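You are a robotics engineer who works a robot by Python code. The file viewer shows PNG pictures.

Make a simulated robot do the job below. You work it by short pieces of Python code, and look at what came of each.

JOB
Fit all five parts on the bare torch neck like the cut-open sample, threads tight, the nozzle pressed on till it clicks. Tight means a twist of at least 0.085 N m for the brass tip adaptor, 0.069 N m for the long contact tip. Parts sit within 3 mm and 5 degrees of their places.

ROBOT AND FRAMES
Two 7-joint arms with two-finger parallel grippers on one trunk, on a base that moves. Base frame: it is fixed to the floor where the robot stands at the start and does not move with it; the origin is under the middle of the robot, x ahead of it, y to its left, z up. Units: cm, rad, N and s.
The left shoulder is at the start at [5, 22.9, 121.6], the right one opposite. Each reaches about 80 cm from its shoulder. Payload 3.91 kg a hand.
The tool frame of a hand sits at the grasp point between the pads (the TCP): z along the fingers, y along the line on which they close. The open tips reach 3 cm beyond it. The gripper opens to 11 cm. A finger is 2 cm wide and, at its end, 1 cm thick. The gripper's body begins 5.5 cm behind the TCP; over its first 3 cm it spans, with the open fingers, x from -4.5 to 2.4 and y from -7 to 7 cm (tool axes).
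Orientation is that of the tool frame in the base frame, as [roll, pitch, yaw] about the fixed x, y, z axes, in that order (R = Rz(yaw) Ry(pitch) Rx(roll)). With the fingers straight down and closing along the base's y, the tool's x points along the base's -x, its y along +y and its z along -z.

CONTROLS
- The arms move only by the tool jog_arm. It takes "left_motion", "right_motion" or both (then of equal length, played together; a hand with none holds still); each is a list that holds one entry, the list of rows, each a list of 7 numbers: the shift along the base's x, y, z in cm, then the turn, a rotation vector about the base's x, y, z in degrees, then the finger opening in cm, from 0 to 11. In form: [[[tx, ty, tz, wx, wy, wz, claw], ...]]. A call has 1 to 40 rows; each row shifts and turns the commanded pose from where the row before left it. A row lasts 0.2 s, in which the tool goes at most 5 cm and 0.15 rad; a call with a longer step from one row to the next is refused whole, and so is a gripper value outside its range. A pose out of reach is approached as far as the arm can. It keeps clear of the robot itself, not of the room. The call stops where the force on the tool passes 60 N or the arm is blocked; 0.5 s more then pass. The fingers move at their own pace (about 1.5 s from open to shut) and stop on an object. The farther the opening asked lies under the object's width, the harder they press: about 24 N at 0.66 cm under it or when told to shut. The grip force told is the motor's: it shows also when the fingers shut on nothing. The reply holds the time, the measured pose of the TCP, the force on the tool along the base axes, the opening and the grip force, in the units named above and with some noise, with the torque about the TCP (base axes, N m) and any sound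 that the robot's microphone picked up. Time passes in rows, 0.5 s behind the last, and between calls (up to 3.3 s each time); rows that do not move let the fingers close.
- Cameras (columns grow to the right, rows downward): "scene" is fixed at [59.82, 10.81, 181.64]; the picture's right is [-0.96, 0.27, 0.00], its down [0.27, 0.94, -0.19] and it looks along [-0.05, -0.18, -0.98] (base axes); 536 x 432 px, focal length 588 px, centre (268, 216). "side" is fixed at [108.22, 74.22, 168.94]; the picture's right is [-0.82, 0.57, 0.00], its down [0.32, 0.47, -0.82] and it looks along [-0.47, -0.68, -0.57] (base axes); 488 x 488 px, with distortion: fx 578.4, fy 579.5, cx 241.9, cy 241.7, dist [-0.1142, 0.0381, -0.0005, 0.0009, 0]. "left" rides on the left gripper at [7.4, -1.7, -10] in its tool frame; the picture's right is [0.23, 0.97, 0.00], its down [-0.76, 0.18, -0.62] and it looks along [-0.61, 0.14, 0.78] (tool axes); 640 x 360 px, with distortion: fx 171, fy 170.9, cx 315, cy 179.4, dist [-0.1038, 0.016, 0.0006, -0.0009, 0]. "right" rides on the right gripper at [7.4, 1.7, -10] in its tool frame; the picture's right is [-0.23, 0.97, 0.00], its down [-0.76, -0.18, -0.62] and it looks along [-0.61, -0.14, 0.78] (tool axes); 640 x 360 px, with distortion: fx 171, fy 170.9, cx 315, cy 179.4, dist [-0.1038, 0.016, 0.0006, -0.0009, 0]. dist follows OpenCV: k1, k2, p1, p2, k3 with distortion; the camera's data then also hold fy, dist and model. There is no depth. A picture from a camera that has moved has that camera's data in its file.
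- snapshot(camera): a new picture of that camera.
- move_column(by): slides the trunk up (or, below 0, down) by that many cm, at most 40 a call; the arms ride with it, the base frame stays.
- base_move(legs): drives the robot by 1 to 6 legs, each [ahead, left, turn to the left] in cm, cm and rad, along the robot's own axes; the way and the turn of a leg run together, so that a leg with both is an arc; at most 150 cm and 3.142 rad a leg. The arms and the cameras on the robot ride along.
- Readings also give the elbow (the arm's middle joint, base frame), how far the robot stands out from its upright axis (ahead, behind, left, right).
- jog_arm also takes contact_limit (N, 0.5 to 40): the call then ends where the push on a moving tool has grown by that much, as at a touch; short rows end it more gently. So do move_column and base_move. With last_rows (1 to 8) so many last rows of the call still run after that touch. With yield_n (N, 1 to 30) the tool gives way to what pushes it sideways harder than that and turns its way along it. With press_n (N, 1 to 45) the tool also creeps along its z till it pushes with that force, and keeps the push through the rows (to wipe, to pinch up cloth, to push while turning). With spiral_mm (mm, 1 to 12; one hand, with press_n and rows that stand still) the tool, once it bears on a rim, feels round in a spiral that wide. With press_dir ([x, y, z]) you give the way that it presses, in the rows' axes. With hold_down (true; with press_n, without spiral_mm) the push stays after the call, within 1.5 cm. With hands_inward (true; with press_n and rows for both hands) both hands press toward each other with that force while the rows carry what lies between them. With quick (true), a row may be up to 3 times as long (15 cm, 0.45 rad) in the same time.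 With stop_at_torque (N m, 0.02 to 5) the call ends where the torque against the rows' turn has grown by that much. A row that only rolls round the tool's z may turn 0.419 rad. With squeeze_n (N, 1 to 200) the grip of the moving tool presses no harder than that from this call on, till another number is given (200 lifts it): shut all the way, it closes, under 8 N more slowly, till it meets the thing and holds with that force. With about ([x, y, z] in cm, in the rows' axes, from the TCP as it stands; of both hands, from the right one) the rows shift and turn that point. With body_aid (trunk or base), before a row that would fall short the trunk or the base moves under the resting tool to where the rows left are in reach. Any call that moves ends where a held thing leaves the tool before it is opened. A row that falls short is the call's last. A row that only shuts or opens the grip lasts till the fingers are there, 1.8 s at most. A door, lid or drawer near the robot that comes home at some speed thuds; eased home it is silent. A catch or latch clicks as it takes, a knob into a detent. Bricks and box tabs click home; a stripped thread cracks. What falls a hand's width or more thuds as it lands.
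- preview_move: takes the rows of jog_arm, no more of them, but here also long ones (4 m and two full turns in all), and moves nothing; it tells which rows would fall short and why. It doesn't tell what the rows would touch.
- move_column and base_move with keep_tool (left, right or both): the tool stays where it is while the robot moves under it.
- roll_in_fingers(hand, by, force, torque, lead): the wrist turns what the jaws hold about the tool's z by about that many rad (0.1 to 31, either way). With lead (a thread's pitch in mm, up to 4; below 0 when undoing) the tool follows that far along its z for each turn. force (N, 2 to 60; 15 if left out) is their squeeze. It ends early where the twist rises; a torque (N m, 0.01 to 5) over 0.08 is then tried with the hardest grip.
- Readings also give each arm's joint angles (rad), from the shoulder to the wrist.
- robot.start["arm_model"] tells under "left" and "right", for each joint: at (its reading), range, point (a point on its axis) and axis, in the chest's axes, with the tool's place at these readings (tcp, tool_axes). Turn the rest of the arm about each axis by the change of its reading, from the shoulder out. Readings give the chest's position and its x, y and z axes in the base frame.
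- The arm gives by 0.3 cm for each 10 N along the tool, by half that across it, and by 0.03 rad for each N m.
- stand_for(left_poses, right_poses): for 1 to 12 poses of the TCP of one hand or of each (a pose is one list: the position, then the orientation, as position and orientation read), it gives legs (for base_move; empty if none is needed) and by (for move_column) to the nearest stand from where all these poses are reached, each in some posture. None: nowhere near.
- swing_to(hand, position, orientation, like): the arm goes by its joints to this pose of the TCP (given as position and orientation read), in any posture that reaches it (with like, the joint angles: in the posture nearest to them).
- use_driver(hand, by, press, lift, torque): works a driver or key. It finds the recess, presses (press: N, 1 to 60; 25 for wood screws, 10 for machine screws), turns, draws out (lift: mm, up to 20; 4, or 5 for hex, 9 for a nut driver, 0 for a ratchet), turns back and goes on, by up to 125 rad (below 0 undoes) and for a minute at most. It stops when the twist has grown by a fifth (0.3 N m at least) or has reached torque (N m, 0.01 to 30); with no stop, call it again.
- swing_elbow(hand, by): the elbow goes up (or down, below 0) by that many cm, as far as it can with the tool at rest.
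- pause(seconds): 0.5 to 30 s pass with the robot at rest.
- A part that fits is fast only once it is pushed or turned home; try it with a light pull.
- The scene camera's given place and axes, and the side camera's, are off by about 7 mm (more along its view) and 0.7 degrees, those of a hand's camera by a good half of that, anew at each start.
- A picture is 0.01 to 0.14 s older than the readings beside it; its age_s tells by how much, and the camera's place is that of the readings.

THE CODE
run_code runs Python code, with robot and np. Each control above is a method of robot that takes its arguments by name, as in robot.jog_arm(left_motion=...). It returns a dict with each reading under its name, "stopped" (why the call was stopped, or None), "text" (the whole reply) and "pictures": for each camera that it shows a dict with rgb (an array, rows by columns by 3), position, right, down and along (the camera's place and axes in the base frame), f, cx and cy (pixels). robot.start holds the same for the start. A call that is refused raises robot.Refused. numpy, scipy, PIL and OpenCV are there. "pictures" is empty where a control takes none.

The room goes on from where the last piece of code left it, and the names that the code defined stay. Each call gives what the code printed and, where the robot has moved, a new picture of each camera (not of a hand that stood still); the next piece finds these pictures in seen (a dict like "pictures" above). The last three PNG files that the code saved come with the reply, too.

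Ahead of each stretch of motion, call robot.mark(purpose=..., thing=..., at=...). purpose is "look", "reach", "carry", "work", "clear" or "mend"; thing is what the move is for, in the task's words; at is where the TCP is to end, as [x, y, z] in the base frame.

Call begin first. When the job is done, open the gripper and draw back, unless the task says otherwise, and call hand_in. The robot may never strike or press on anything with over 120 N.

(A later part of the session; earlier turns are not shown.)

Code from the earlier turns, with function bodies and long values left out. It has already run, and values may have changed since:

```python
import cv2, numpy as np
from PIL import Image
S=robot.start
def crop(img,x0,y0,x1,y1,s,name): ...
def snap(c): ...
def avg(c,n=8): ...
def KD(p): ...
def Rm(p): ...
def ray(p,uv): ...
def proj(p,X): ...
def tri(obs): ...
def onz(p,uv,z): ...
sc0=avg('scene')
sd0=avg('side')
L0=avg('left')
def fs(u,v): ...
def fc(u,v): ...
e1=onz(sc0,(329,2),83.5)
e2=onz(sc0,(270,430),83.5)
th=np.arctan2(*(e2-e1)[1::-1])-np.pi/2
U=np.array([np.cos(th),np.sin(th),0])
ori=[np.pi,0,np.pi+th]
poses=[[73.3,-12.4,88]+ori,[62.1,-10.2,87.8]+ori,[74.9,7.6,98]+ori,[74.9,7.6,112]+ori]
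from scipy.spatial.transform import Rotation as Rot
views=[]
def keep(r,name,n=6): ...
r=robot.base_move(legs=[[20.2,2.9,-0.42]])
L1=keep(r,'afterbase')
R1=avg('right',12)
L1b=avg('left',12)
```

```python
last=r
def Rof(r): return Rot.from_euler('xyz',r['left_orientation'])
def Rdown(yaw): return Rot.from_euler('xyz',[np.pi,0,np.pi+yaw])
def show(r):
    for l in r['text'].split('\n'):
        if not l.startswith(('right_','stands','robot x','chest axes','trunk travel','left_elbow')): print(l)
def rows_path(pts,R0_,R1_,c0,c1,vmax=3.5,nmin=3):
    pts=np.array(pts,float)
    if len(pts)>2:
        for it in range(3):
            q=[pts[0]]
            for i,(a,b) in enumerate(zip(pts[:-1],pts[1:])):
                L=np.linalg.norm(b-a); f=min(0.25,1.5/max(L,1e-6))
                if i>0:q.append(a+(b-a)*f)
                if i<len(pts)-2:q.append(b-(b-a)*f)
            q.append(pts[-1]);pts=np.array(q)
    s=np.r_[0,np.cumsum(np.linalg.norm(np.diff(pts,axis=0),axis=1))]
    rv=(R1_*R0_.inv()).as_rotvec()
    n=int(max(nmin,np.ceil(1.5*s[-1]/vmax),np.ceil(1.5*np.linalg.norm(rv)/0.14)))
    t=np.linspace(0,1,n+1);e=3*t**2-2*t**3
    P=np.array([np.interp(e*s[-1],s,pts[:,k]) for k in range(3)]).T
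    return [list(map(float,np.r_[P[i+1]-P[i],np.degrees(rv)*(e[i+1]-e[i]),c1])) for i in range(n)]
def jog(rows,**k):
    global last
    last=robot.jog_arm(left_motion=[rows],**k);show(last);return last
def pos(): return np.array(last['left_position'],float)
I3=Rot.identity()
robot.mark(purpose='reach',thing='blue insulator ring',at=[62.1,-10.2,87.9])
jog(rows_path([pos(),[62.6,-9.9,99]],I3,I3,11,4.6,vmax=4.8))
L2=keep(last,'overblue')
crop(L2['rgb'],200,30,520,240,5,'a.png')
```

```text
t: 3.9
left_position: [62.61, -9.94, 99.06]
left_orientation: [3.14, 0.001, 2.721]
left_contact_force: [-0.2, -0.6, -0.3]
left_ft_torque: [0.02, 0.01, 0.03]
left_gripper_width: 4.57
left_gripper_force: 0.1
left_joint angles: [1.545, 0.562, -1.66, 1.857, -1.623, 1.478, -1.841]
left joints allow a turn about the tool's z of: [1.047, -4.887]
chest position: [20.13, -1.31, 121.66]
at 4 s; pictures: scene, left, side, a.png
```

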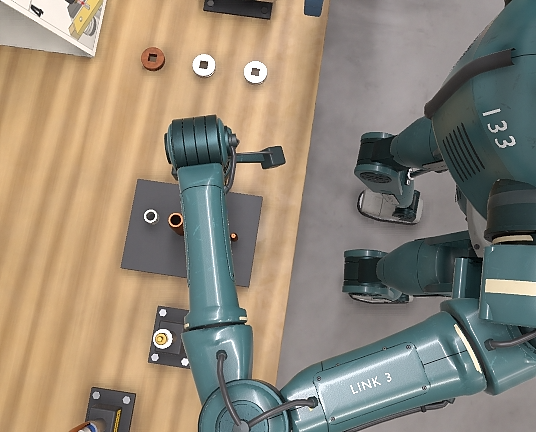

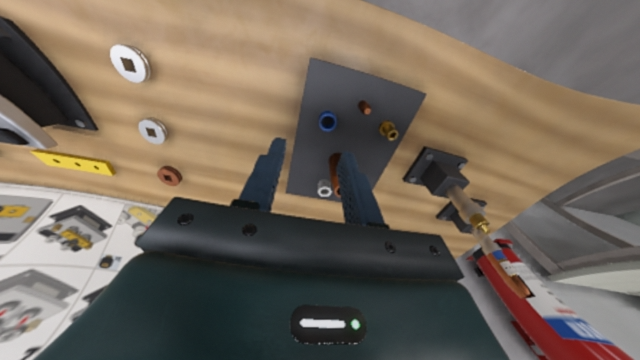

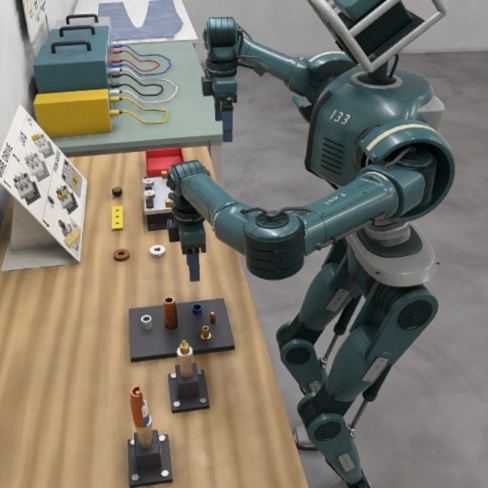

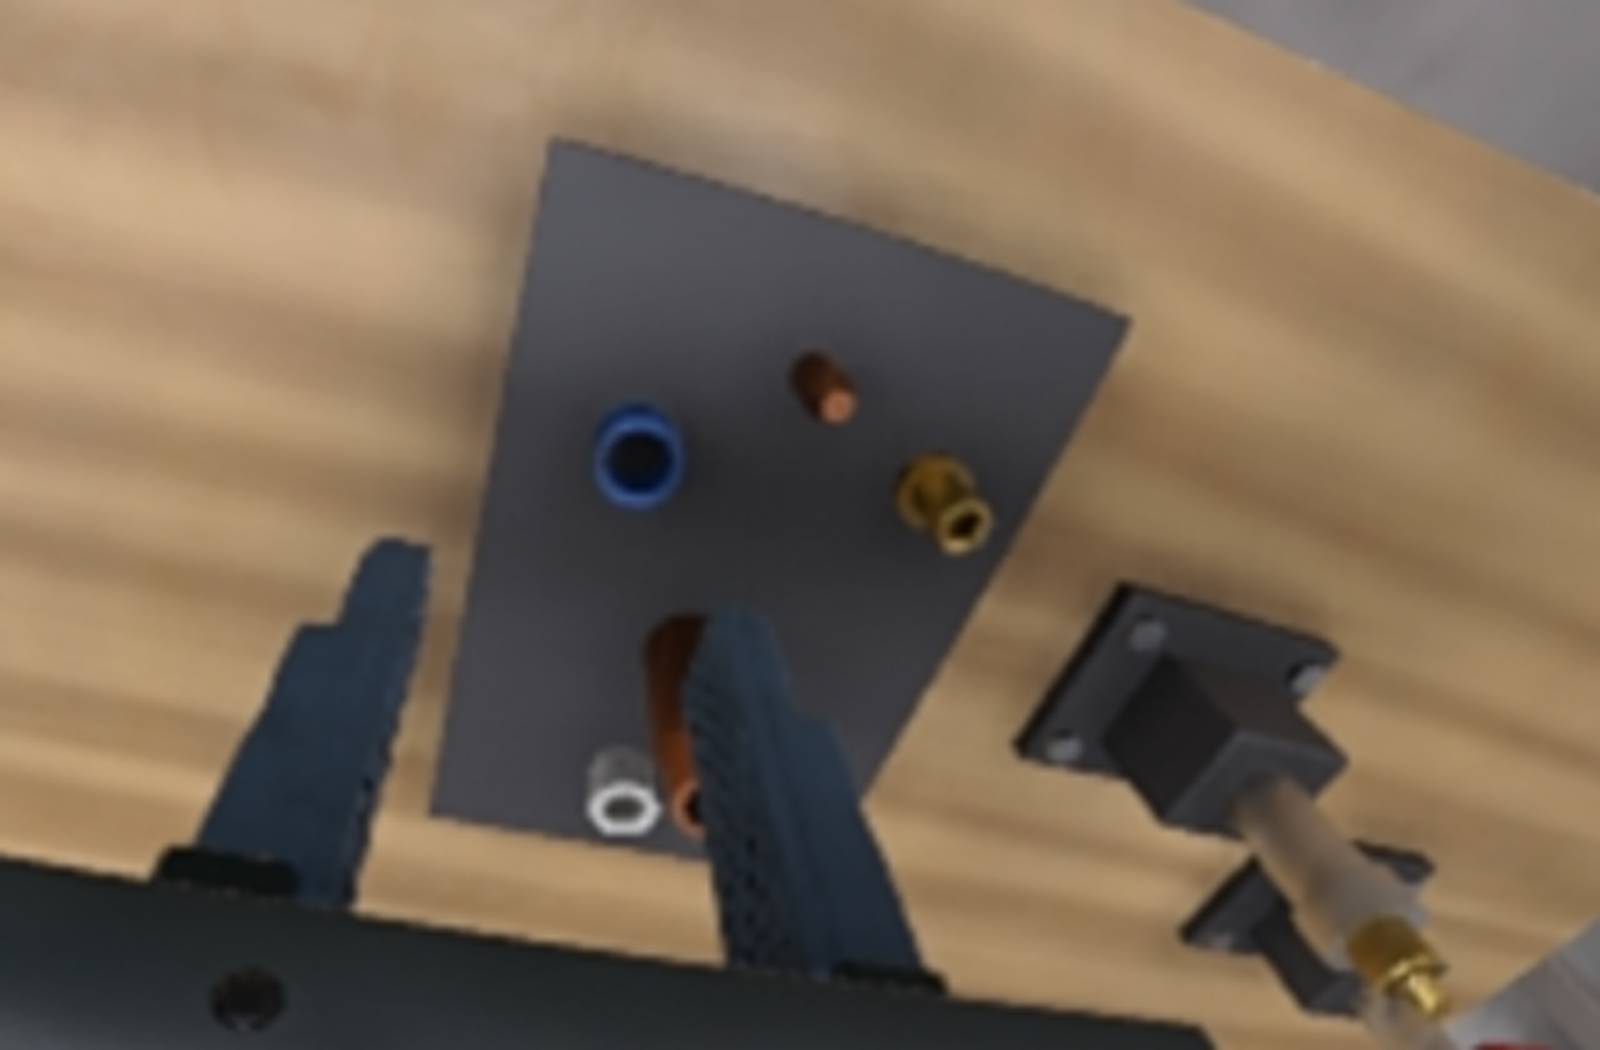

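```python
np.set_printoptions(precision=3,suppress=True,linewidth=150)
for v in views:
    R_=Rof(v['r']).as_matrix(); print(v['name'],v['position'],R_.T@(v['position']-v['r']['left_position']),np.round(Rm(v)@R_,4).tolist())
print(seen['left']['position'],last['pictures'].keys(), last['pictures']['left']['position'] if 'left' in last['pictures'] else None, snap('left')['position'])
sd2=avg('side')
def overlay(p,box,s,name,pts=(),curves=(),gamma=1):
    x0,y0,x1,y1=box
    im=p['rgbf'] if 'rgbf' in p else p['rgb'].astype(np.float32)
    c=cv2.resize(im[y0:y1,x0:x1],None,fx=s,fy=s,interpolation=cv2.INTER_CUBIC)
    c=np.ascontiguousarray((255*(np.clip(c,0,255)/255)**gamma).astype(np.uint8))
    f=lambda uv:(np.array(uv)-[x0,y0]+.5)*s-.5
    for q in pts: cv2.circle(c,tuple(np.round(f(q)).astype(int).tolist()),3,(255,0,0),-1)
    for cu in curves: cv2.polylines(c,[np.round(f(cu)*16).astype(np.int32)],False,(0,255,0),1,cv2.LINE_AA,4)
    if name: Image.fromarray(c).save(name)
    return c
def fingers(r):
    w=r['left_gripper_width']/2;R_=Rof(r).as_matrix();P=np.array(r['left_position']);out=[]
    for sg in(-1,1):
        out.append(np.array([[1,sg*w,3],[-1,sg*w,3],[-1,sg*(w+1),3],[1,sg*(w+1),3],[1,sg*w,3]])@R_.T+P)
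        for x,y in[(1,w),(-1,w),(1,w+1),(-1,w+1)]: out.append(np.array([[x,sg*y,z] for z in(3,2,1,0)])@R_.T+P)
    return out
overlay(L2,(250,120,380,200),10,'a.png',curves=[proj(L2,c) for c in fingers(L2['r'])],gamma=.7)
overlay(L1,(200,120,410,200),7,'b.png',curves=[proj(L1,c) for c in fingers(L1['r'])],gamma=.7)
overlay(sd2,(165,235,235,325),12,'c.png',curves=[proj(sd2,c) for c in fingers(L2['r'])],gamma=.7)
```

```text
start [ 44.89  21.94 126.07] [ 7.225 -1.765 -9.971] [[0.2261, 0.9741, 0.0022], [-0.7607, 0.178, -0.6242], [-0.6085, 0.1395, 0.7813]]
afterbase [ 70.08   0.28 126.18] [  7.301  -1.782 -10.009] [[0.2256, 0.9743, -0.0002], [-0.7615, 0.1761, -0.6238], [-0.6077, 0.1408, 0.7816]]
overblue [ 55.23  -8.6  108.81] [ 7.274 -1.775 -9.76 ] [[0.225, 0.9743, -0.0005], [-0.7602, 0.1752, -0.6258], [-0.6096, 0.1412, 0.7801]]
[ 55.23  -8.6  108.81] dict_keys([]) None [ 55.23  -8.6  108.81]
at 4 s; pictures: a.png, b.png, c.png
```

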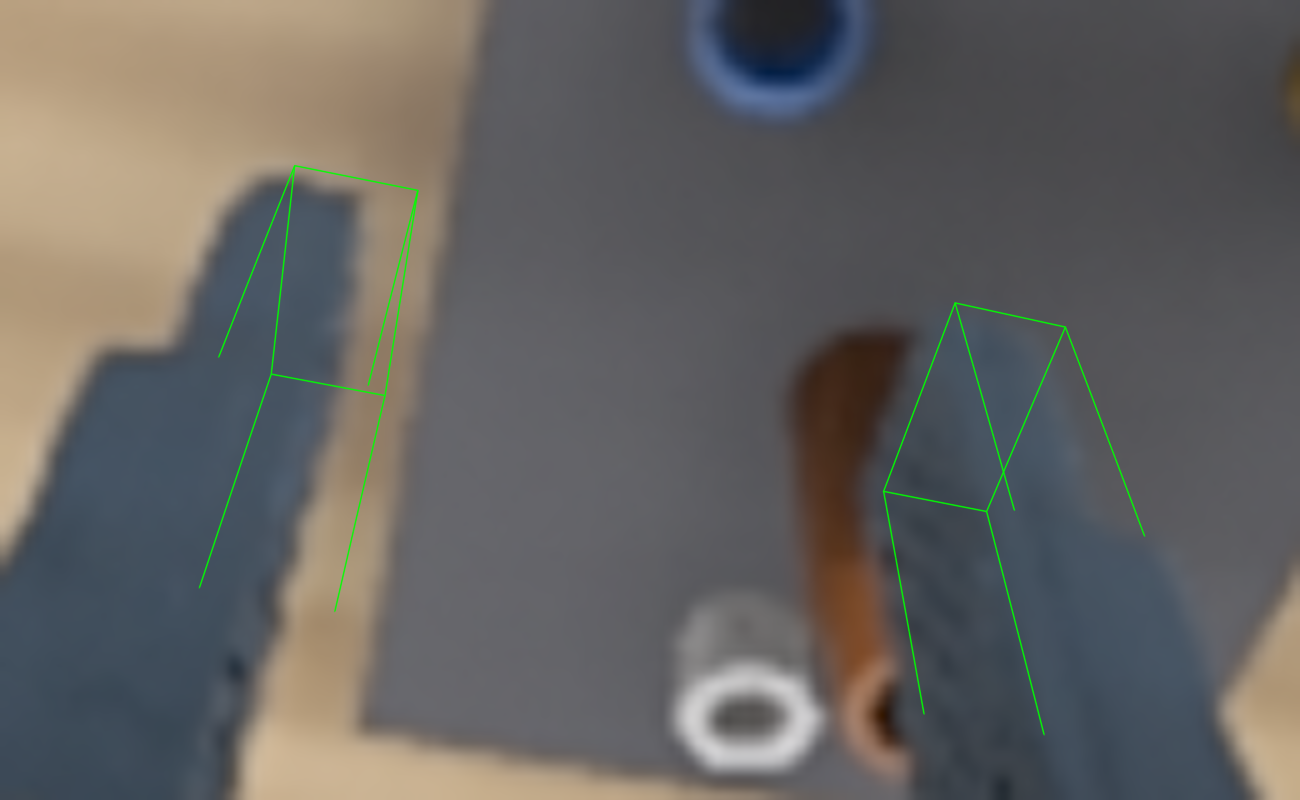

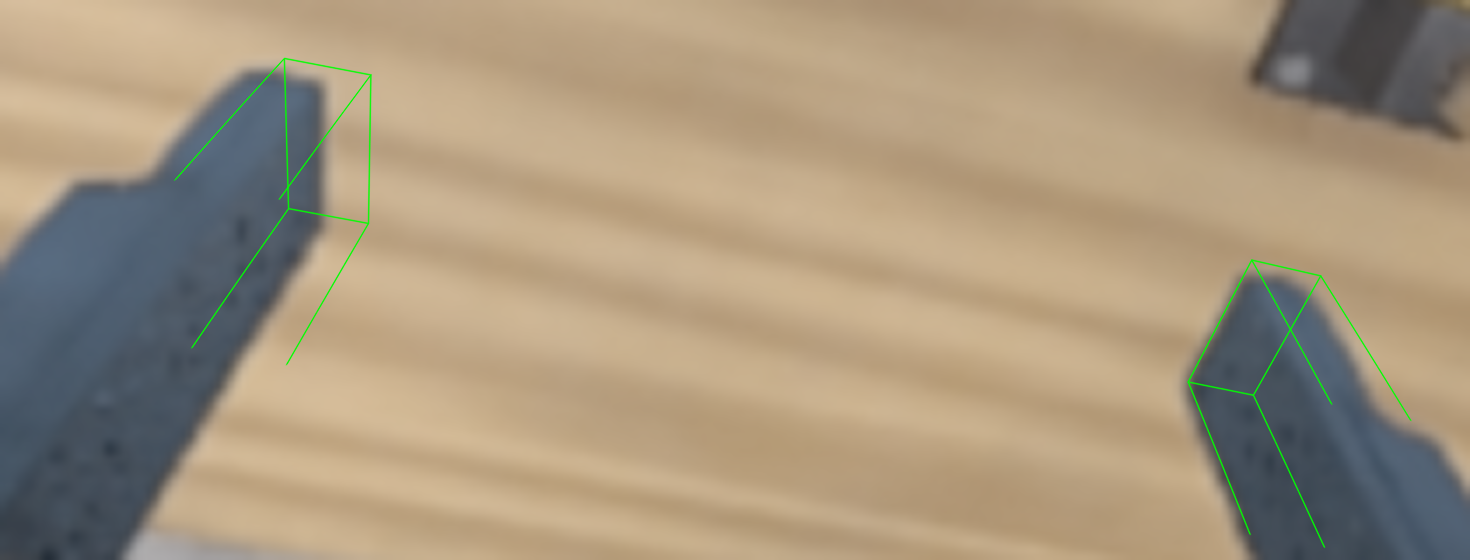

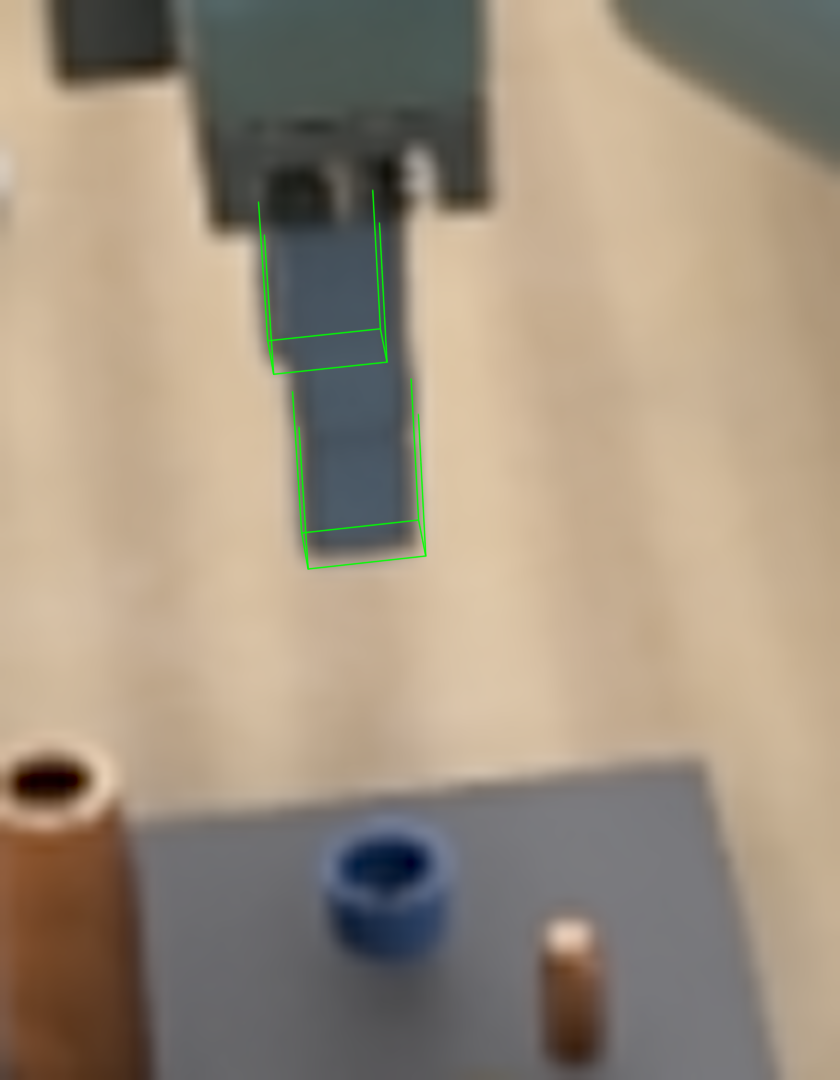

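```python
from scipy.ndimage import map_coordinates, gaussian_filter
from scipy.optimize import least_squares, minimize
def samp(p,uv):
    if 'spl' not in p:
        from scipy.ndimage import spline_filter
        p['spl']=[spline_filter(gaussian_filter(p['rgbf'][...,k].astype(float),0.4),3) for k in range(3)]
    uv=np.asarray(uv);sh=uv.shape[:-1];q=uv.reshape(-1,2)
    return np.stack([map_coordinates(s,[q[:,1],q[:,0]],order=3,prefilter=False,mode='nearest') for s in p['spl']],-1).reshape(*sh,3)
def circ(c,r,a0=0,a1=2*np.pi,n=48):
    a=np.linspace(a0,a1,n);return np.array(c)+np.c_[r*np.cos(a),r*np.sin(a),0*a]
def edges(p,uv,rng=2.0,w=None,pol=0):
    t=np.gradient(uv,axis=0);t/=np.linalg.norm(t,axis=1)[:,None];n=np.c_[t[:,1],-t[:,0]]
    if pol!=0 and np.mean(np.sum(n*(uv-uv.mean(0)),1))<0:n=-n
    s=np.arange(-rng-.1,rng+.11,0.1)
    I=samp(p,uv[:,None]+s[None,:,None]*n[:,None]);G=np.gradient(I,0.1,axis=1)
    g=np.linalg.norm(G,axis=2) if pol==0 else -pol*(G@np.array(w if w is not None else [.58,.58,.58]))
    k=g.argmax(1);ok=(k>0)&(k<len(s)-1)
    return uv+s[k][:,None]*n,n,g.max(1)*ok
def fitcirc(p,c,r,w=None,search=5,pol=1):
    c=np.array(c,float);uv=proj(p,circ(c,r,n=49)[:-1]);c0=proj(p,c)[0]
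    t=np.roll(uv,-1,0)-np.roll(uv,1,0);n=np.c_[t[:,1],-t[:,0]];n/=np.linalg.norm(n,axis=1)[:,None]
    if np.mean(np.sum(n*(uv-c0),1))<0:n=-n
    ww=np.array(w if w is not None else [.58,.58,.58])*pol
    g=np.arange(-search,search+.01,.5);O=np.array([(a,b) for a in g for b in g])
    d=(samp(p,uv[None]+O[:,None]-.7*n)-samp(p,uv[None]+O[:,None]+.7*n))@ww
    o=O[(np.sign(d)*np.abs(d)**.5).mean(1).argmax()];dr=0
    for it in range(3):
        e,nn,gg=edges(p,uv+o+dr*n,1.3,w,pol);m=gg>3
        if m.sum()<12:return None
        f=least_squares(lambda x:np.sum((e-uv-x[:2])*n,1)[m]-x[2],np.r_[o,dr],loss='soft_l1',f_scale=.2);o=f.x[:2];dr=f.x[2]
    return dict(uv=c0+o,dr=dr,rms=np.sqrt(np.mean(f.fun**2)),n=m.sum(),curve=uv+o+dr*n,r=r*(1+dr/np.mean(np.linalg.norm(uv-c0,axis=1))))
PT={'white':([73.34,-12.41,86.76],1.1,None),'noz':([69,-9.54,91.84],1.1,None),'blue':([62.1,-10.21,86.19],1.15,[-.3,.2,1]),'tip':([61.13,-5.47,87.39],.33,None),'adap':([64.76,-2.17,87.46],.68,None),'stud':([74.88,7.56,97.1],.33,None),
'b1':([75.55,3.13,84.78],.55,[-.2,.2,1]),'b2':([71.04,5.19,84.78],.55,[-.2,.2,1]),'b3':([74.02,11.67,84.78],.55,[-.2,.2,1]),'b4':([78.48,9.66,84.78],.55,[-.2,.2,1]),'s2':([84.34,14.84,84.8],.55,[-.2,.2,1]),'s1':([88.83,12.8,84.8],.55,[-.2,.2,1]),'s3':([87.3,21.3,84.8],.55,[-.2,.2,1])}
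for n,a,b in[('w1',(193.5,246),(255.5,72)),('w2',(157,250),(203.5,65)),('w3',(121,254),(152,58))]:
    X,e=tri([(sd0,a),(sc0,b)]);print(n,X,e);PT[n]=(list(X),1.9,[-.3,.2,1] if n!='w3' else [0,-1,0])
def sheet(p,names,s=8,h=20,search=5):
    tiles=[];p.setdefault('obs',{})
    for n in names:
        c,r_,w=PT[n];f=fitcirc(p,c,r_,w,search)
        if f is None: print(n,'none');continue
        p['obs'][n]=f['uv'];u,v=np.round(f['uv']).astype(int);H,W=p['rgb'].shape[:2]
        u=min(max(u,h),W-h);v=min(max(v,h),H-h)
        t=overlay(p,(u-h,v-h,u+h,v+h),s,None,[f['uv']],[f['curve']])
        cv2.putText(t,'%s r%.2f e%.2f'%(n,f['r'],f['rms']),(2,14),0,.45,(255,255,0),1);tiles.append(t)
    return tiles
def mosaic(tiles,name,nc=8):
    while len(tiles)%nc:tiles.append(tiles[0]*0)
    Image.fromarray(np.vstack([np.hstack(tiles[i:i+nc]) for i in range(0,len(tiles),nc)])).save(name)
mosaic(sheet(sc0,[n for n in PT if n!='s3'],6,15,2)+sheet(sd0,[n for n in PT if n not in('s1','b1','b2')],6,15,2),'a.png')
mosaic(sheet(L0,['noz','blue','tip','adap','b3','s2','s3'],6,15,3)+sheet(L1,['white','noz','blue','tip','adap','stud','b1','b2','b3','s1','s2','s3','w2'],6,15,3)+sheet(L2,['white','blue','tip','adap','b1','b2','b3','w1','w2'],6,15,5),'b.png')
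```

```text
w1 [ 49.535 -33.249  83.982] [np.float64(0.06321792302198898), np.float64(0.0632179230219768)]
w2 [ 58.081 -37.108  83.899] [np.float64(0.06552872563616209), np.float64(0.0655287256361431)]
w3 [ 66.516 -40.867  83.877] [np.float64(0.16462040946834927), np.float64(0.1646204094683238)]
noz none
tip none
b3 none
blue none
adap none
b3 none
w2 none
at 4 s; pictures: a.png, b.png
```

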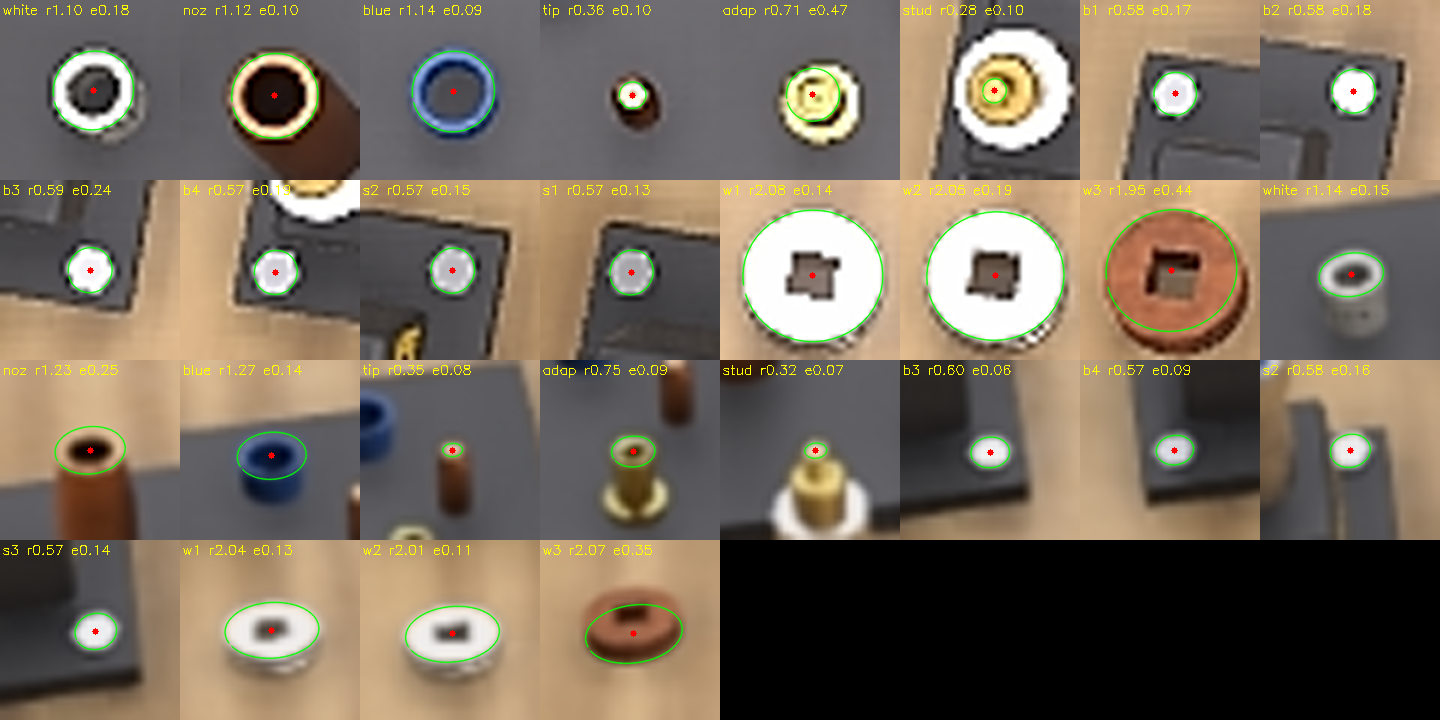

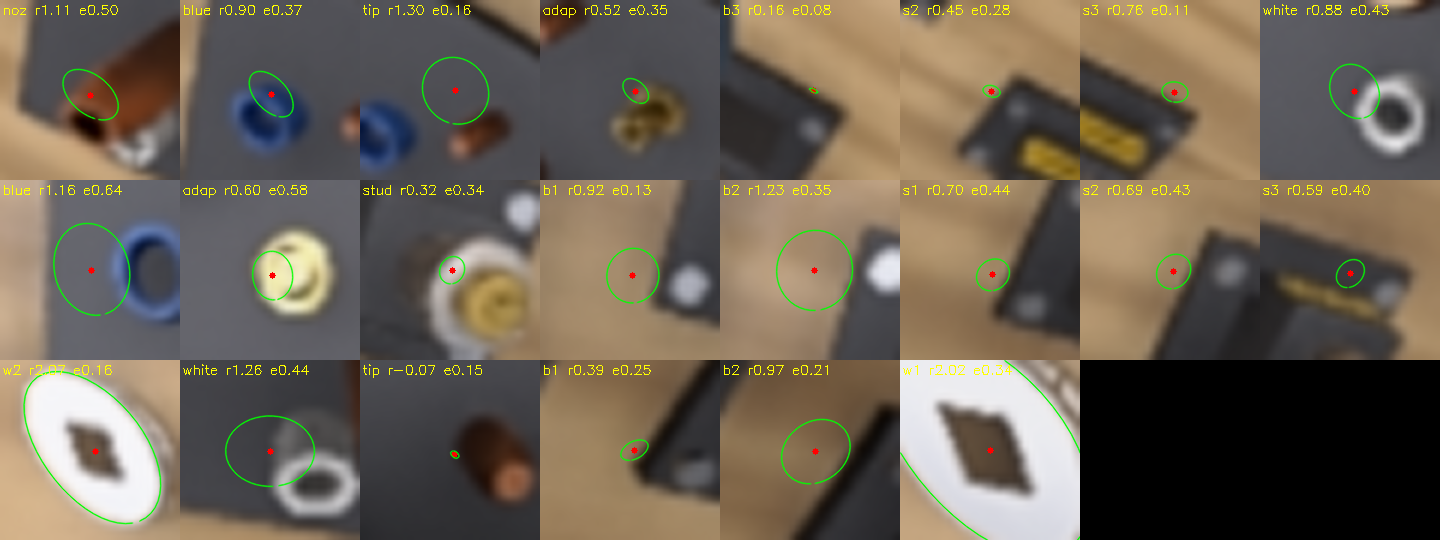

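```python
def un(o,s,d): return {k:np.array([(u+.5)/s-.5+o[0],(v+.5)/s-.5+o[1]]) for k,(u,v) in d.items()}
L0['obs']=un((140,70),7,dict(blue=(212,305),tip=(318,318),adap=(428,435),noz=(174,566),m2=(175,72),m3=(607,335),m1=(92,545),b3=(836,676),s2=(902,866),s3=(1029,930),stud=(622,868)))
L1['obs']=un((140,0),4,dict(blue=(464,73),tip=(557,12),adap=(656,97),noz=(498,241),white=(498,345),b2=(832,214),b3=(965,257),b1=(803,318),m1=(394,385),m4=(658,440),s2=(1016,444),s1=(979,520),s3=(1117,475),stud=(950,320)))
L2['obs']=un((200,30),5,dict(blue=(638,463),tip=(838,404),adap=(964,525),white=(624,808),m2=(553,137),m3=(1131,320),m1=(430,815),b2=(1148,634),b1=(1066,748)))
for p in(sc0,sd0):p['obs'].pop('w3',None)
PT.pop('w3')
sd0['obs'].update(un((110,280),6,dict(m1=(115,175),m2=(682,110),m3=(747,394),m4=(126,470))))
sc0['obs'].update(un((60,170),5,dict(m1=(388,45),m2=(1014,135),m3=(945,586),m4=(304,489))))
for n,X in dict(m1=[74.2,-19.79,84.5],m2=[54.66,-11.04,84.5],m3=[61.03,2.95,84.5],m4=[80.42,-5.81,84.5]).items():PT[n]=(X,0,None)
def ortho(M):
    u,s,vt=np.linalg.svd(M);return u@vt
CT0=np.array([7.36,-1.72,-10.0]);CR0=ortho(np.mean([Rm(v)@Rof(v['r']).as_matrix() for v in views],0))
for p in [sc0,sd0]+views: p['nom']=(np.array(p['position']),ortho(Rm(p)))
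L1['fo']=[((1,-1),un((200,120),7,{0:(322,84)})[0]),((-1,-1),un((200,120),7,{0:(323,230)})[0]),((1,1),un((200,120),7,{0:(1241,272)})[0]),((-1,1),un((200,120),7,{0:(1180,388)})[0])]
L2['fo']=[((1,-1),un((250,120),10,{0:(360,195)})[0]),((1,1),un((250,120),10,{0:(922,312)})[0]),((-1,1),un((250,120),10,{0:(860,488)})[0])]
HE=np.zeros(6);FG=np.array([1.,3.,0.])
def setcam(p,P,R_): p['position']=P;p['right'],p['down'],p['along']=R_
def fproj(p,c):
    x=c[:,0]/c[:,2];y=c[:,1]/c[:,2];r2=x*x+y*y;k1,k2,p1,p2,k3=p.get('dist',np.zeros(5));g=1+k1*r2+k2*r2*r2
    return np.c_[p['f']*(x*g+2*p1*x*y+p2*(r2+2*x*x))+p['cx'],p.get('fy',p['f'])*(y*g+p1*(r2+2*y*y)+2*p2*x*y)+p['cy']]
def proj(p,X): return fproj(p,(np.atleast_2d(np.array(X,float))-p['position'])@Rm(p).T)
rv=lambda x:Rot.from_rotvec(x).as_matrix()
def tcp0(v):
    if 'nom' not in v: v['nom']=(np.array(v['position']),ortho(Rm(v)))
    Ra=Rof(v['r']).as_matrix();Rb=v['nom'][1].T@CR0;R_=ortho(Ra+Rb)
    return .5*(np.array(v['r']['left_position'])+v['nom'][0]-R_@CT0),R_
def apply(v,d=None,he=None):
    he=HE if he is None else he; d=v.get('d',np.zeros(6)) if d is None else d
    if 't0' not in v:v['t0']=tcp0(v)
    P=v['t0'][0]+d[:3];R_=rv(d[3:])@v['t0'][1];v['P']=P;v['R']=R_;v['d']=d
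    setcam(v,P+R_@(CT0+he[:3]),rv(he[3:])@CR0@R_.T)
FIX=[sc0,sd0];extra=[]
def BA(verbose=True,sig=.35):
    global HE,FG
    names=list(PT);nv=len(views)
    x0=np.r_[HE,FG,np.concatenate([p.get('d',np.zeros(6)) for p in FIX+views]),np.concatenate([PT[n][0] for n in names])]
    def f(x,pr=False):
        he=x[:6];fg=x[6:9];ds=x[9:9+6*(2+nv)].reshape(-1,6);X=dict(zip(names,x[9+6*(2+nv):].reshape(-1,3)))
        res=[he[:3]/.4,he[3:]/.007,(fg-[1,3,0])/[.04,.04,.02]]
        for p,d in zip(FIX,ds):
            p['d']=d.copy();setcam(p,p['nom'][0]+d[:3],rv(d[3:])@p['nom'][1]);res+=[d[:3]/.7,d[3:]/.012]
        for v,d in zip(views,ds[2:]):
            apply(v,d.copy(),he);res+=[d[:3]/.06,d[3:]/.001]
            for (sx,sy),uv in v.get('fo',[]):
                res.append((proj(v,v['P']+v['R']@[sx*fg[0],sy*(v['r']['left_gripper_width']/2+fg[2]),fg[1]])[0]-uv)/.5)
        for p in FIX+views:
            ks=[k for k in p.get('obs',{}) if k in X]
            if not ks:continue
            e=proj(p,[X[k] for k in ks])-np.array([p['obs'][k] for k in ks]);res.append(e.ravel()/sig)
            if pr:print(p.get('name','fix'),p['d'][:3],np.degrees(p['d'][3:]),' '.join('%s:%.1f'%(k,q) for k,q in zip(ks,np.linalg.norm(e,axis=1))))
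        for grp in(['m1','m2','m3','m4'],['b1','b2','b3','b4','s1','s2','s3']):
            z=np.array([X[k][2] for k in grp]);res.append((z-z.mean())/.02)
        res.append((X['stud'][:2]-np.mean([X[k][:2] for k in('b1','b2','b3','b4')],0))/.05)
        for ex in extra: res.append(ex(X,fg))
        return np.concatenate(res)
    o=least_squares(f,x0,loss='soft_l1',f_scale=1.5,x_scale='jac');x=o.x;f(x,verbose)
    HE=x[:6].copy();FG=x[6:9].copy();sd=np.sqrt(np.diag(np.linalg.pinv(o.jac.T@o.jac)))
    print('HE',HE[:3],np.degrees(HE[3:]),'sd',sd[:3],np.degrees(sd[3:6]),'FG',FG,'cost',o.cost,len(o.fun))
    for n,X,s_ in zip(names,x[9+6*(2+nv):].reshape(-1,3),sd[9+6*(2+nv):].reshape(-1,3)):
        PT[n]=(X.copy(),)+tuple(PT[n][1:])
        if n in('white','noz','blue','tip','adap','stud','m1','collar','core'):print(n,X,s_)
BA(sig=.5)
```

```text
fix [ 0.141  0.21  -1.161] [ 0.813  0.43  -0.043] white:0.2 noz:0.1 blue:0.3 tip:0.1 adap:0.3 stud:0.2 b1:0.1 b2:0.2 b3:0.1 b4:0.0 s2:0.2 s1:0.1 w1:0.0 w2:0.1 m1:0.3 m2:0.3 m3:0.8 m4:0.2
fix [-0.227  0.214 -0.335] [ 0.018  0.137 -0.127] white:0.0 noz:0.1 blue:0.2 tip:0.1 adap:0.3 stud:0.7 b3:0.1 b4:0.1 s2:0.1 s3:0.1 w1:0.0 w2:0.1 m1:0.3 m2:0.2 m3:0.2 m4:0.3
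start [0.028 0.01  0.043] [-0.001 -0.025  0.015] blue:0.6 tip:0.2 adap:0.3 noz:0.1 m2:0.4 m3:0.7 m1:0.2 b3:0.3 s2:0.3 s3:0.4 stud:0.9
afterbase [-0.021  0.035 -0.013] [ 0.012  0.013 -0.006] blue:0.4 tip:0.5 adap:1.0 noz:0.2 white:0.4 b2:0.3 b3:0.5 b1:0.1 m1:0.2 m4:0.2 s2:0.0 s1:0.1 s3:0.1 stud:0.3
overblue [-0.006 -0.053 -0.019] [-0.008  0.007 -0.007] blue:0.3 tip:0.3 adap:0.3 white:0.1 m2:0.0 m3:0.2 m1:0.2 b2:0.3 b1:0.1
HE [-0.114  0.343  0.551] [ 0.202  0.186 -0.149] sd [0.06  0.047 0.087] [0.182 0.16  0.116] FG [0.944 2.992 0.018] cost 20.948117286817038 202
white [ 74.153 -10.544  88.169] [0.117 0.097 0.171]
noz [69.856 -7.725 93.161] [0.1   0.097 0.185]
blue [63.185 -8.351 87.641] [0.097 0.084 0.182]
tip [62.26  -3.689 88.816] [0.093 0.077 0.165]
adap [65.856 -0.576 88.768] [0.1   0.083 0.157]
stud [75.516  8.839 97.952] [0.109 0.088 0.172]
m1 [ 75.002 -17.624  86.089] [0.124 0.113 0.156]
at 4 s; pictures: none, as the robot has not moved
```

```python
def matcorners(p,names):
    order=['m1','m2','m3','m4']
    K,D=KD(p)
    for n in names:
        i=order.index(n);A=np.array(PT[n][0]);ls=[]
        for j in(i-1,(i+1)%4):
            B=np.array(PT[order[j]][0]);d=(B-A)/np.linalg.norm(B-A)
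            uv=proj(p,A+np.linspace(.4,3.2,20)[:,None]*d);e,nn,g=edges(p,uv,1.2);m=g>2
            if m.sum()<10:break
            off=np.median(np.sum((e-uv)*nn,1)[m]);ls.append((nn[0],off))
        if len(ls)==2:
            p['obs'][n]=proj(p,A)[0]+np.linalg.solve(np.array([l[0] for l in ls]),[l[1] for l in ls])
        else: print('no',n)
matcorners(sc0,['m1','m2','m3','m4']);matcorners(sd0,['m1','m2','m3','m4']);matcorners(L0,['m1','m2','m3']);matcorners(L1,['m1','m4']);matcorners(L2,['m1','m2','m3'])
mosaic(sheet(L0,['blue','b3','s2','s3','w1','w2'],6,15,1)+sheet(L1,['white','noz','blue','b1','b2','b3','s1','s2','s3','w2'],6,15,1)+sheet(L2,['white','blue','tip','adap','b1','b2','w1','w2'],6,15,1),'b.png')
L1['obs'].pop('adap');sc0['obs'].pop('adap');L0['obs'].pop('stud')
BA(sig=.25)
```

```text
fix [ 0.111  0.136 -1.114] [ 0.876  0.449 -0.125] white:0.1 noz:0.1 blue:0.1 tip:0.2 stud:0.2 b1:0.1 b2:0.2 b3:0.1 b4:0.0 s2:0.2 s1:0.0 w1:0.1 w2:0.1 m1:0.1 m2:0.2 m3:0.3 m4:0.1
fix [-0.15   0.045 -0.267] [ 0.079  0.062 -0.18 ] white:0.1 noz:0.1 blue:0.1 tip:0.2 adap:0.1 stud:0.2 b3:0.1 b4:0.1 s2:0.2 s3:0.2 w1:0.0 w2:0.1 m1:0.1 m2:0.3 m3:0.3 m4:0.1
start [0.01  0.013 0.06 ] [-0.001 -0.021  0.031] blue:0.1 tip:0.1 adap:0.1 noz:0.1 m2:0.0 m3:1.0 m1:0.1 b3:0.3 s2:0.1 s3:0.4 w1:0.0 w2:0.0
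afterbase [-0.005  0.021 -0.048] [ 0.021  0.002 -0.036] blue:0.0 tip:0.6 noz:0.1 white:0.1 b2:0.1 b3:0.4 b1:0.2 m1:0.1 m4:0.1 s2:0.2 s1:0.1 s3:0.2 stud:0.5 w2:0.3
overblue [-0.005 -0.038  0.   ] [-0.016  0.013  0.006] blue:0.1 tip:0.1 adap:0.0 white:0.1 m2:0.1 m3:0.3 m1:0.1 b2:0.2 b1:0.0 w1:0.1 w2:0.2
HE [-0.106  0.33   0.559] [ 0.254  0.147 -0.17 ] sd [0.053 0.037 0.085] [0.131 0.125 0.101] FG [0.945 2.992 0.018] cost 30.309189405525707 206
white [ 74.183 -10.523  88.226] [0.088 0.074 0.132]
noz [69.904 -7.725 93.151] [0.078 0.069 0.132]
blue [63.226 -8.311 87.636] [0.076 0.065 0.132]
tip [62.301 -3.683 88.826] [0.074 0.06  0.128]
adap [65.834 -0.561 88.829] [0.079 0.063 0.125]
stud [75.548  8.81  98.098] [0.088 0.066 0.132]
m1 [ 75.019 -17.71   86.202] [0.095 0.088 0.129]
at 4 s; pictures: b.png
```

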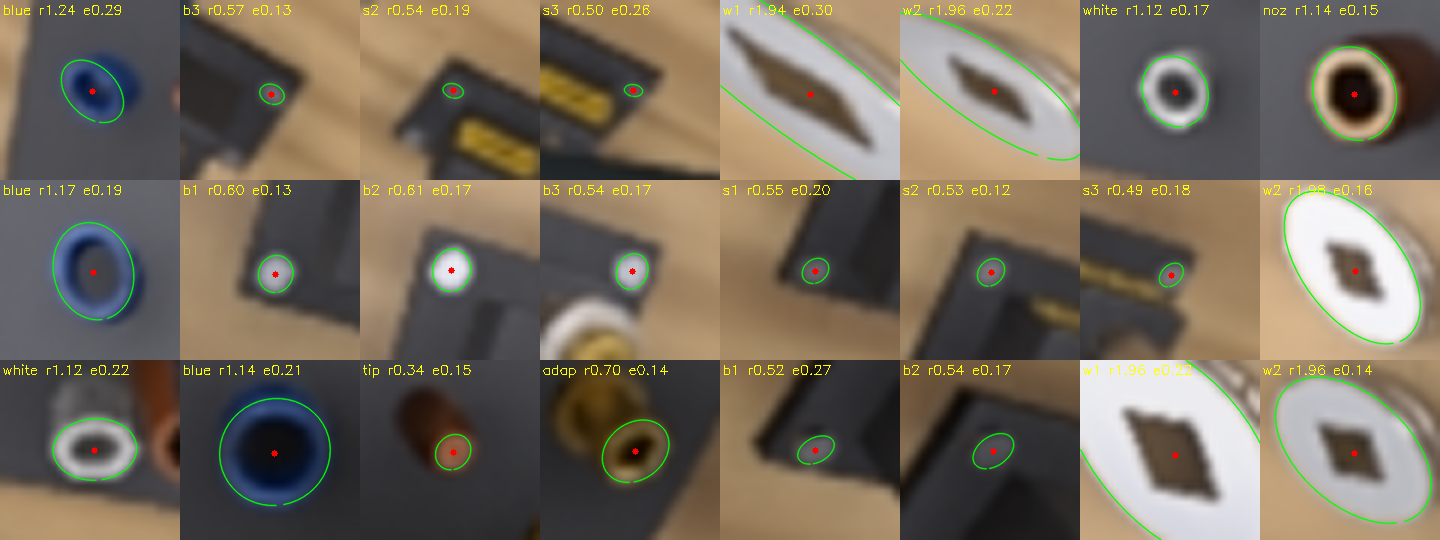

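```python
robot.mark(purpose='reach',thing='blue insulator ring',at=[63.23,-8.31,89.5])
jog(rows_path([L2['P'],[63.23,-8.31,91.6]],I3,I3,4.6,3.8))
L3=keep(last,'blue2');apply(L3);sd3=avg('side');print(L3['P'])
def fingersV(v,w=None):
    w=(v['r']['left_gripper_width']/2 if w is None else w)+FG[2];R_=v['R'];P=v['P'];out=[];a,t=FG[:2]
    for sg in(-1,1):
        out.append(np.array([[a,sg*w,t],[-a,sg*w,t],[-a,sg*(w+1),t],[a,sg*(w+1),t],[a,sg*w,t]])@R_.T+P)
        for x,y in[(a,w),(-a,w),(a,w+1),(-a,w+1)]: out.append(np.array([[x,sg*y,z] for z in(t,2,1,0)])@R_.T+P)
    return out
overlay(L3,(260,110,400,200),10,'a.png',curves=[proj(L3,c) for c in fingersV(L3)]+[proj(L3,circ(PT[n][0],PT[n][1])) for n in('blue','tip','adap')],gamma=.7)
overlay(sd3,(165,265,235,345),12,'c.png',curves=[proj(sd0,c) for c in fingersV(L3)],gamma=.7)
```

```text
t: 5.1
left_position: [63.24, -8.09, 91.46]
left_orientation: [-3.141, 0.001, 2.721]
left_contact_force: [0.2, -0.7, -1.3]
left_ft_torque: [-0.06, 0.0, -0.02]
left_gripper_width: 3.75
left_gripper_force: 0.1
left_joint angles: [1.415, 0.597, -1.742, 1.831, -1.766, 1.356, -1.874]
left joints allow a turn about the tool's z of: [1.047, -5.236]
chest position: [20.13, -1.32, 121.66]
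[63.275 -8.138 91.434]
at 5 s; pictures: scene, left, side, a.png, c.png
```

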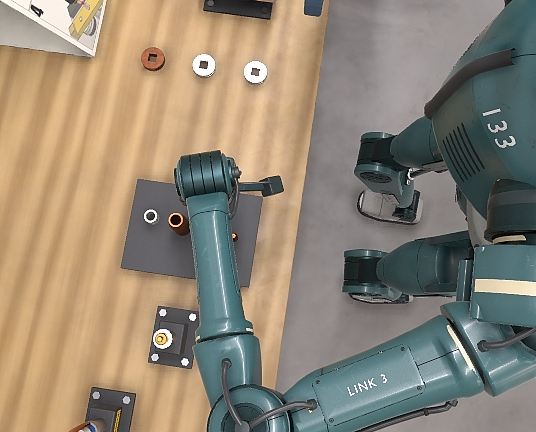

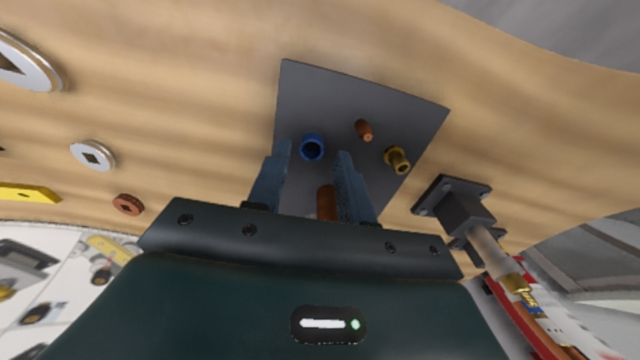

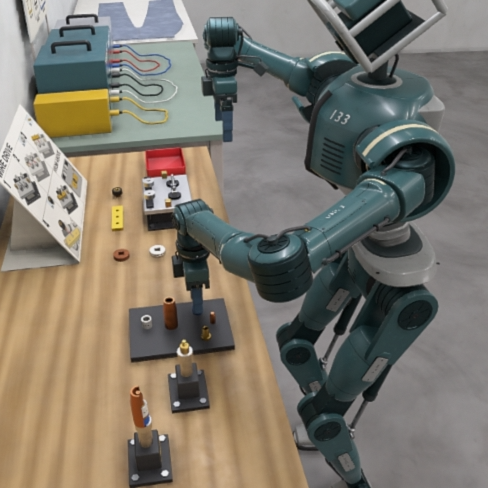

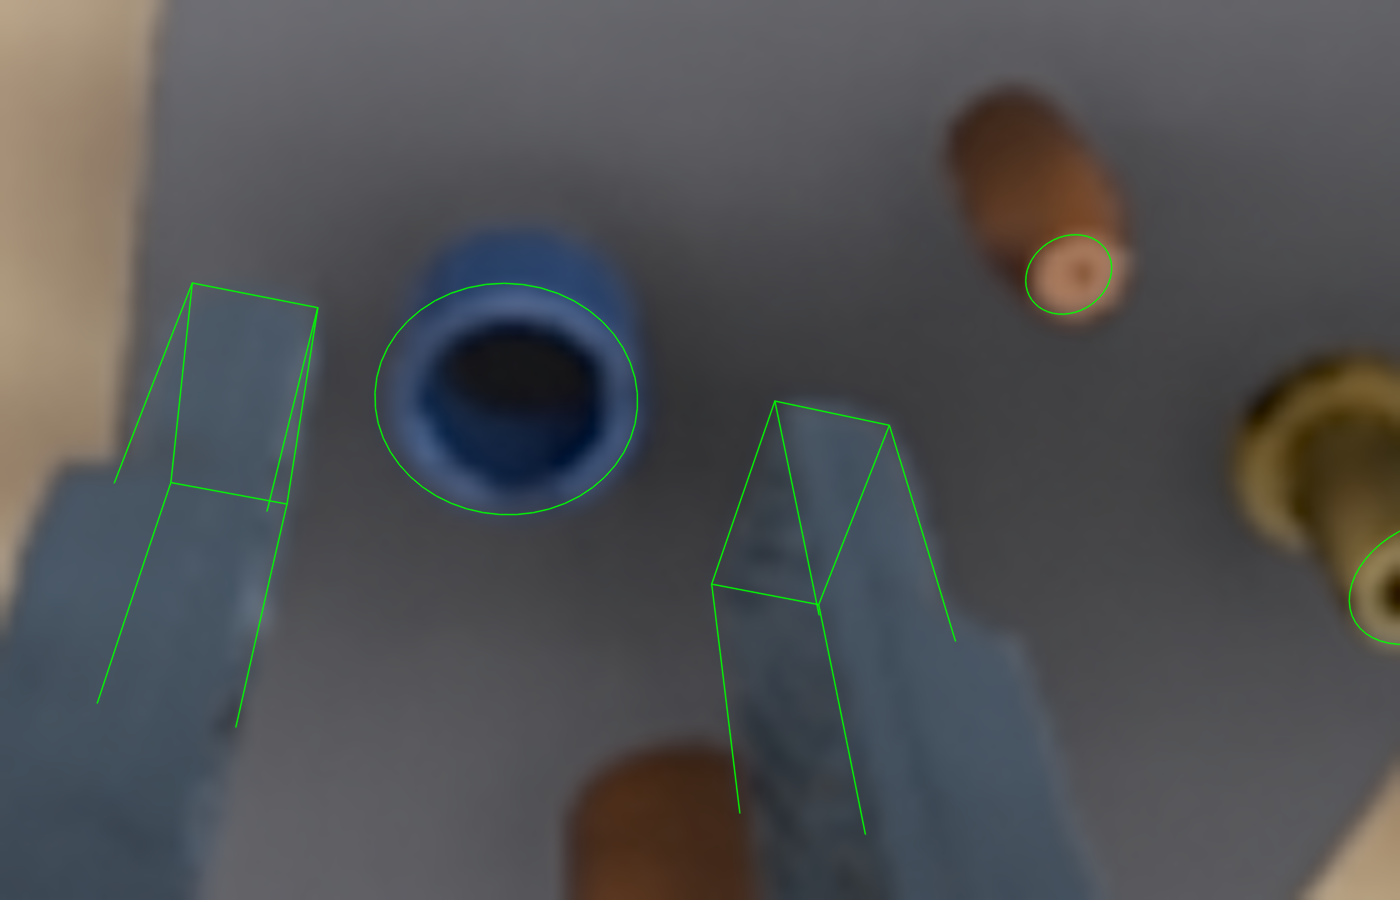

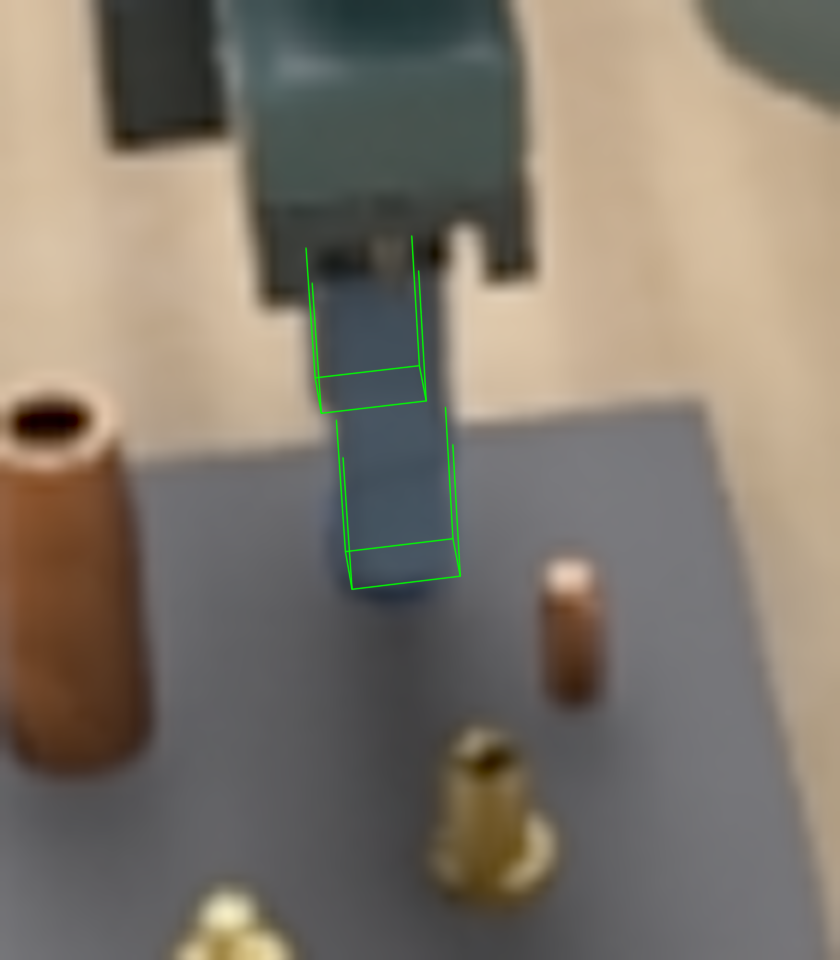

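```python
mosaic(sheet(L3,['blue','tip','adap','b2','w2'],6,24,2),'b.png',5);matcorners(L3,['m2','m3'])
def sidefinger(sd,v,zs=(1.2,2.6),sg=1):
    w=v['r']['left_gripper_width']/2;offs=[]
    z=np.linspace(*zs,10)
    for x in(1,-1):
        uv=proj(sd0,np.c_[0*z+x*.95,0*z+sg*(w+.5),z]@v['R'].T+v['P']);e,n,g=edges(sd,uv,2);offs.append(np.median(np.sum((e-uv)*n,1)))
    T=np.array([0,sg*(w+.5),np.mean(zs)]);c=proj(sd0,v['P']+v['R']@T)[0]+np.mean(offs)*n[0];n0=n[0].copy();print('side offs',offs,n0)
    extra.append(lambda X,fg,v=v,T=T,c=c,n0=n0:np.array([(proj(sd0,v['P']+v['R']@T)[0]-c)@n0/.2]))
sidefinger(sd2,L2)
BA(sig=.25)
def intool(v,X): return v['R'].T@(np.array(X)-v['P'])
print(L3['P'],intool(L3,PT['blue'][0]), Rot.from_matrix(L3['R']).as_euler('xyz'))
def rectify(p,C,half=(2.5,3),res=60,gamma=.7,cam=None):
    cam=p if cam is None else cam
    C=np.array(C,float);d=C-cam['position'];D=np.linalg.norm(d);d/=D;r_=np.cross(d,[0,0,1]);r_/=np.linalg.norm(r_);dn=np.cross(d,r_)
    a,b=np.meshgrid(np.arange(-half[0]*res,half[0]*res)/res,np.arange(-half[1]*res,half[1]*res)/res)
    uv=proj(cam,(C+a[...,None]*r_+b[...,None]*dn).reshape(-1,3)).reshape(*a.shape,2).astype(np.float32)
    im=cv2.remap(p['rgbf'],uv[...,0],uv[...,1],cv2.INTER_CUBIC);im=np.ascontiguousarray((255*(np.clip(im,0,255)/255)**gamma).astype(np.uint8))
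    vc=dict(position=cam['position'],right=r_,down=dn,along=d,f=D*res,cx=half[0]*res,cy=half[1]*res)
    return im,vc
def draw(im,vc,cs,col=(0,255,0)):
    for c in cs: cv2.polylines(im,[np.round(proj(vc,c)*16).astype(np.int32)],False,col,1,cv2.LINE_AA,4)
    return im
N=PT['stud'][0].copy()
def neckc(N): return [circ(N+[0,0,dz],r_) for dz,r_ in[(0,.3),(-1,.75),(-2.5,.75),(-2.5,1.4)]]
mosaic([draw(*rectify(p,N-[0,0,1.5],(2,3),90),neckc(N)) for p in(sd0,sc0,L1,L2,L3,L0)],'a.png',3)
```

```text
no m2
side offs [np.float64(0.5000000000000023), np.float64(-0.29999999999999377)] [ 0.998 -0.068]
fix [ 0.078  0.09  -1.108] [ 0.934  0.476 -0.116] white:0.1 noz:0.1 blue:0.1 tip:0.2 stud:0.2 b1:0.1 b2:0.1 b3:0.1 b4:0.0 s2:0.2 s1:0.0 w1:0.1 w2:0.1 m1:0.1 m2:0.2 m3:0.2 m4:0.1
fix [-0.132  0.041 -0.127] [ 0.151  0.06  -0.148] white:0.1 noz:0.1 blue:0.1 tip:0.2 adap:0.1 stud:0.2 b3:0.1 b4:0.1 s2:0.2 s3:0.2 w1:0.0 w2:0.1 m1:0.1 m2:0.3 m3:0.4 m4:0.1
start [0.012 0.017 0.067] [-0.003 -0.019  0.035] blue:0.2 tip:0.1 adap:0.1 noz:0.1 m2:0.0 m3:1.0 m1:0.0 b3:0.3 s2:0.0 s3:0.4 w1:0.0 w2:0.1
afterbase [ 0.002  0.033 -0.057] [ 0.025 -0.001 -0.036] blue:0.0 tip:0.7 noz:0.1 white:0.1 b2:0.2 b3:0.4 b1:0.2 m1:0.1 m4:0.1 s2:0.2 s1:0.1 s3:0.2 stud:0.5 w2:0.3
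overblue [ 0.013 -0.014 -0.025] [-0.01   0.01   0.009] blue:0.1 tip:0.0 adap:0.1 white:0.1 m2:0.1 m3:0.3 m1:0.1 b2:0.3 b1:0.1 w1:0.1 w2:0.1
blue2 [-0.027 -0.037  0.026] [-0.006  0.001 -0.007] blue:0.1 tip:0.1 adap:0.1 b2:0.2 w2:0.1 m3:0.2
HE [-0.106  0.314  0.574] [ 0.298  0.093 -0.195] sd [0.045 0.035 0.072] [0.114 0.116 0.099] FG [0.944 2.993 0.016] cost 33.17834878326286 225
white [ 74.225 -10.494  88.188] [0.066 0.06  0.107]
noz [69.939 -7.701 93.114] [0.058 0.058 0.109]
blue [63.266 -8.28  87.605] [0.056 0.049 0.102]
tip [62.329 -3.642 88.804] [0.055 0.046 0.1  ]
adap [65.873 -0.539 88.798] [0.06  0.049 0.098]
stud [75.58   8.837 98.081] [0.067 0.06  0.116]
m1 [ 75.064 -17.682  86.155] [0.072 0.072 0.1  ]
[63.248 -8.175 91.46 ] [-0.056 -0.09   3.855] [3.141 0.001 2.72 ]
at 5 s; pictures: b.png, a.png
```

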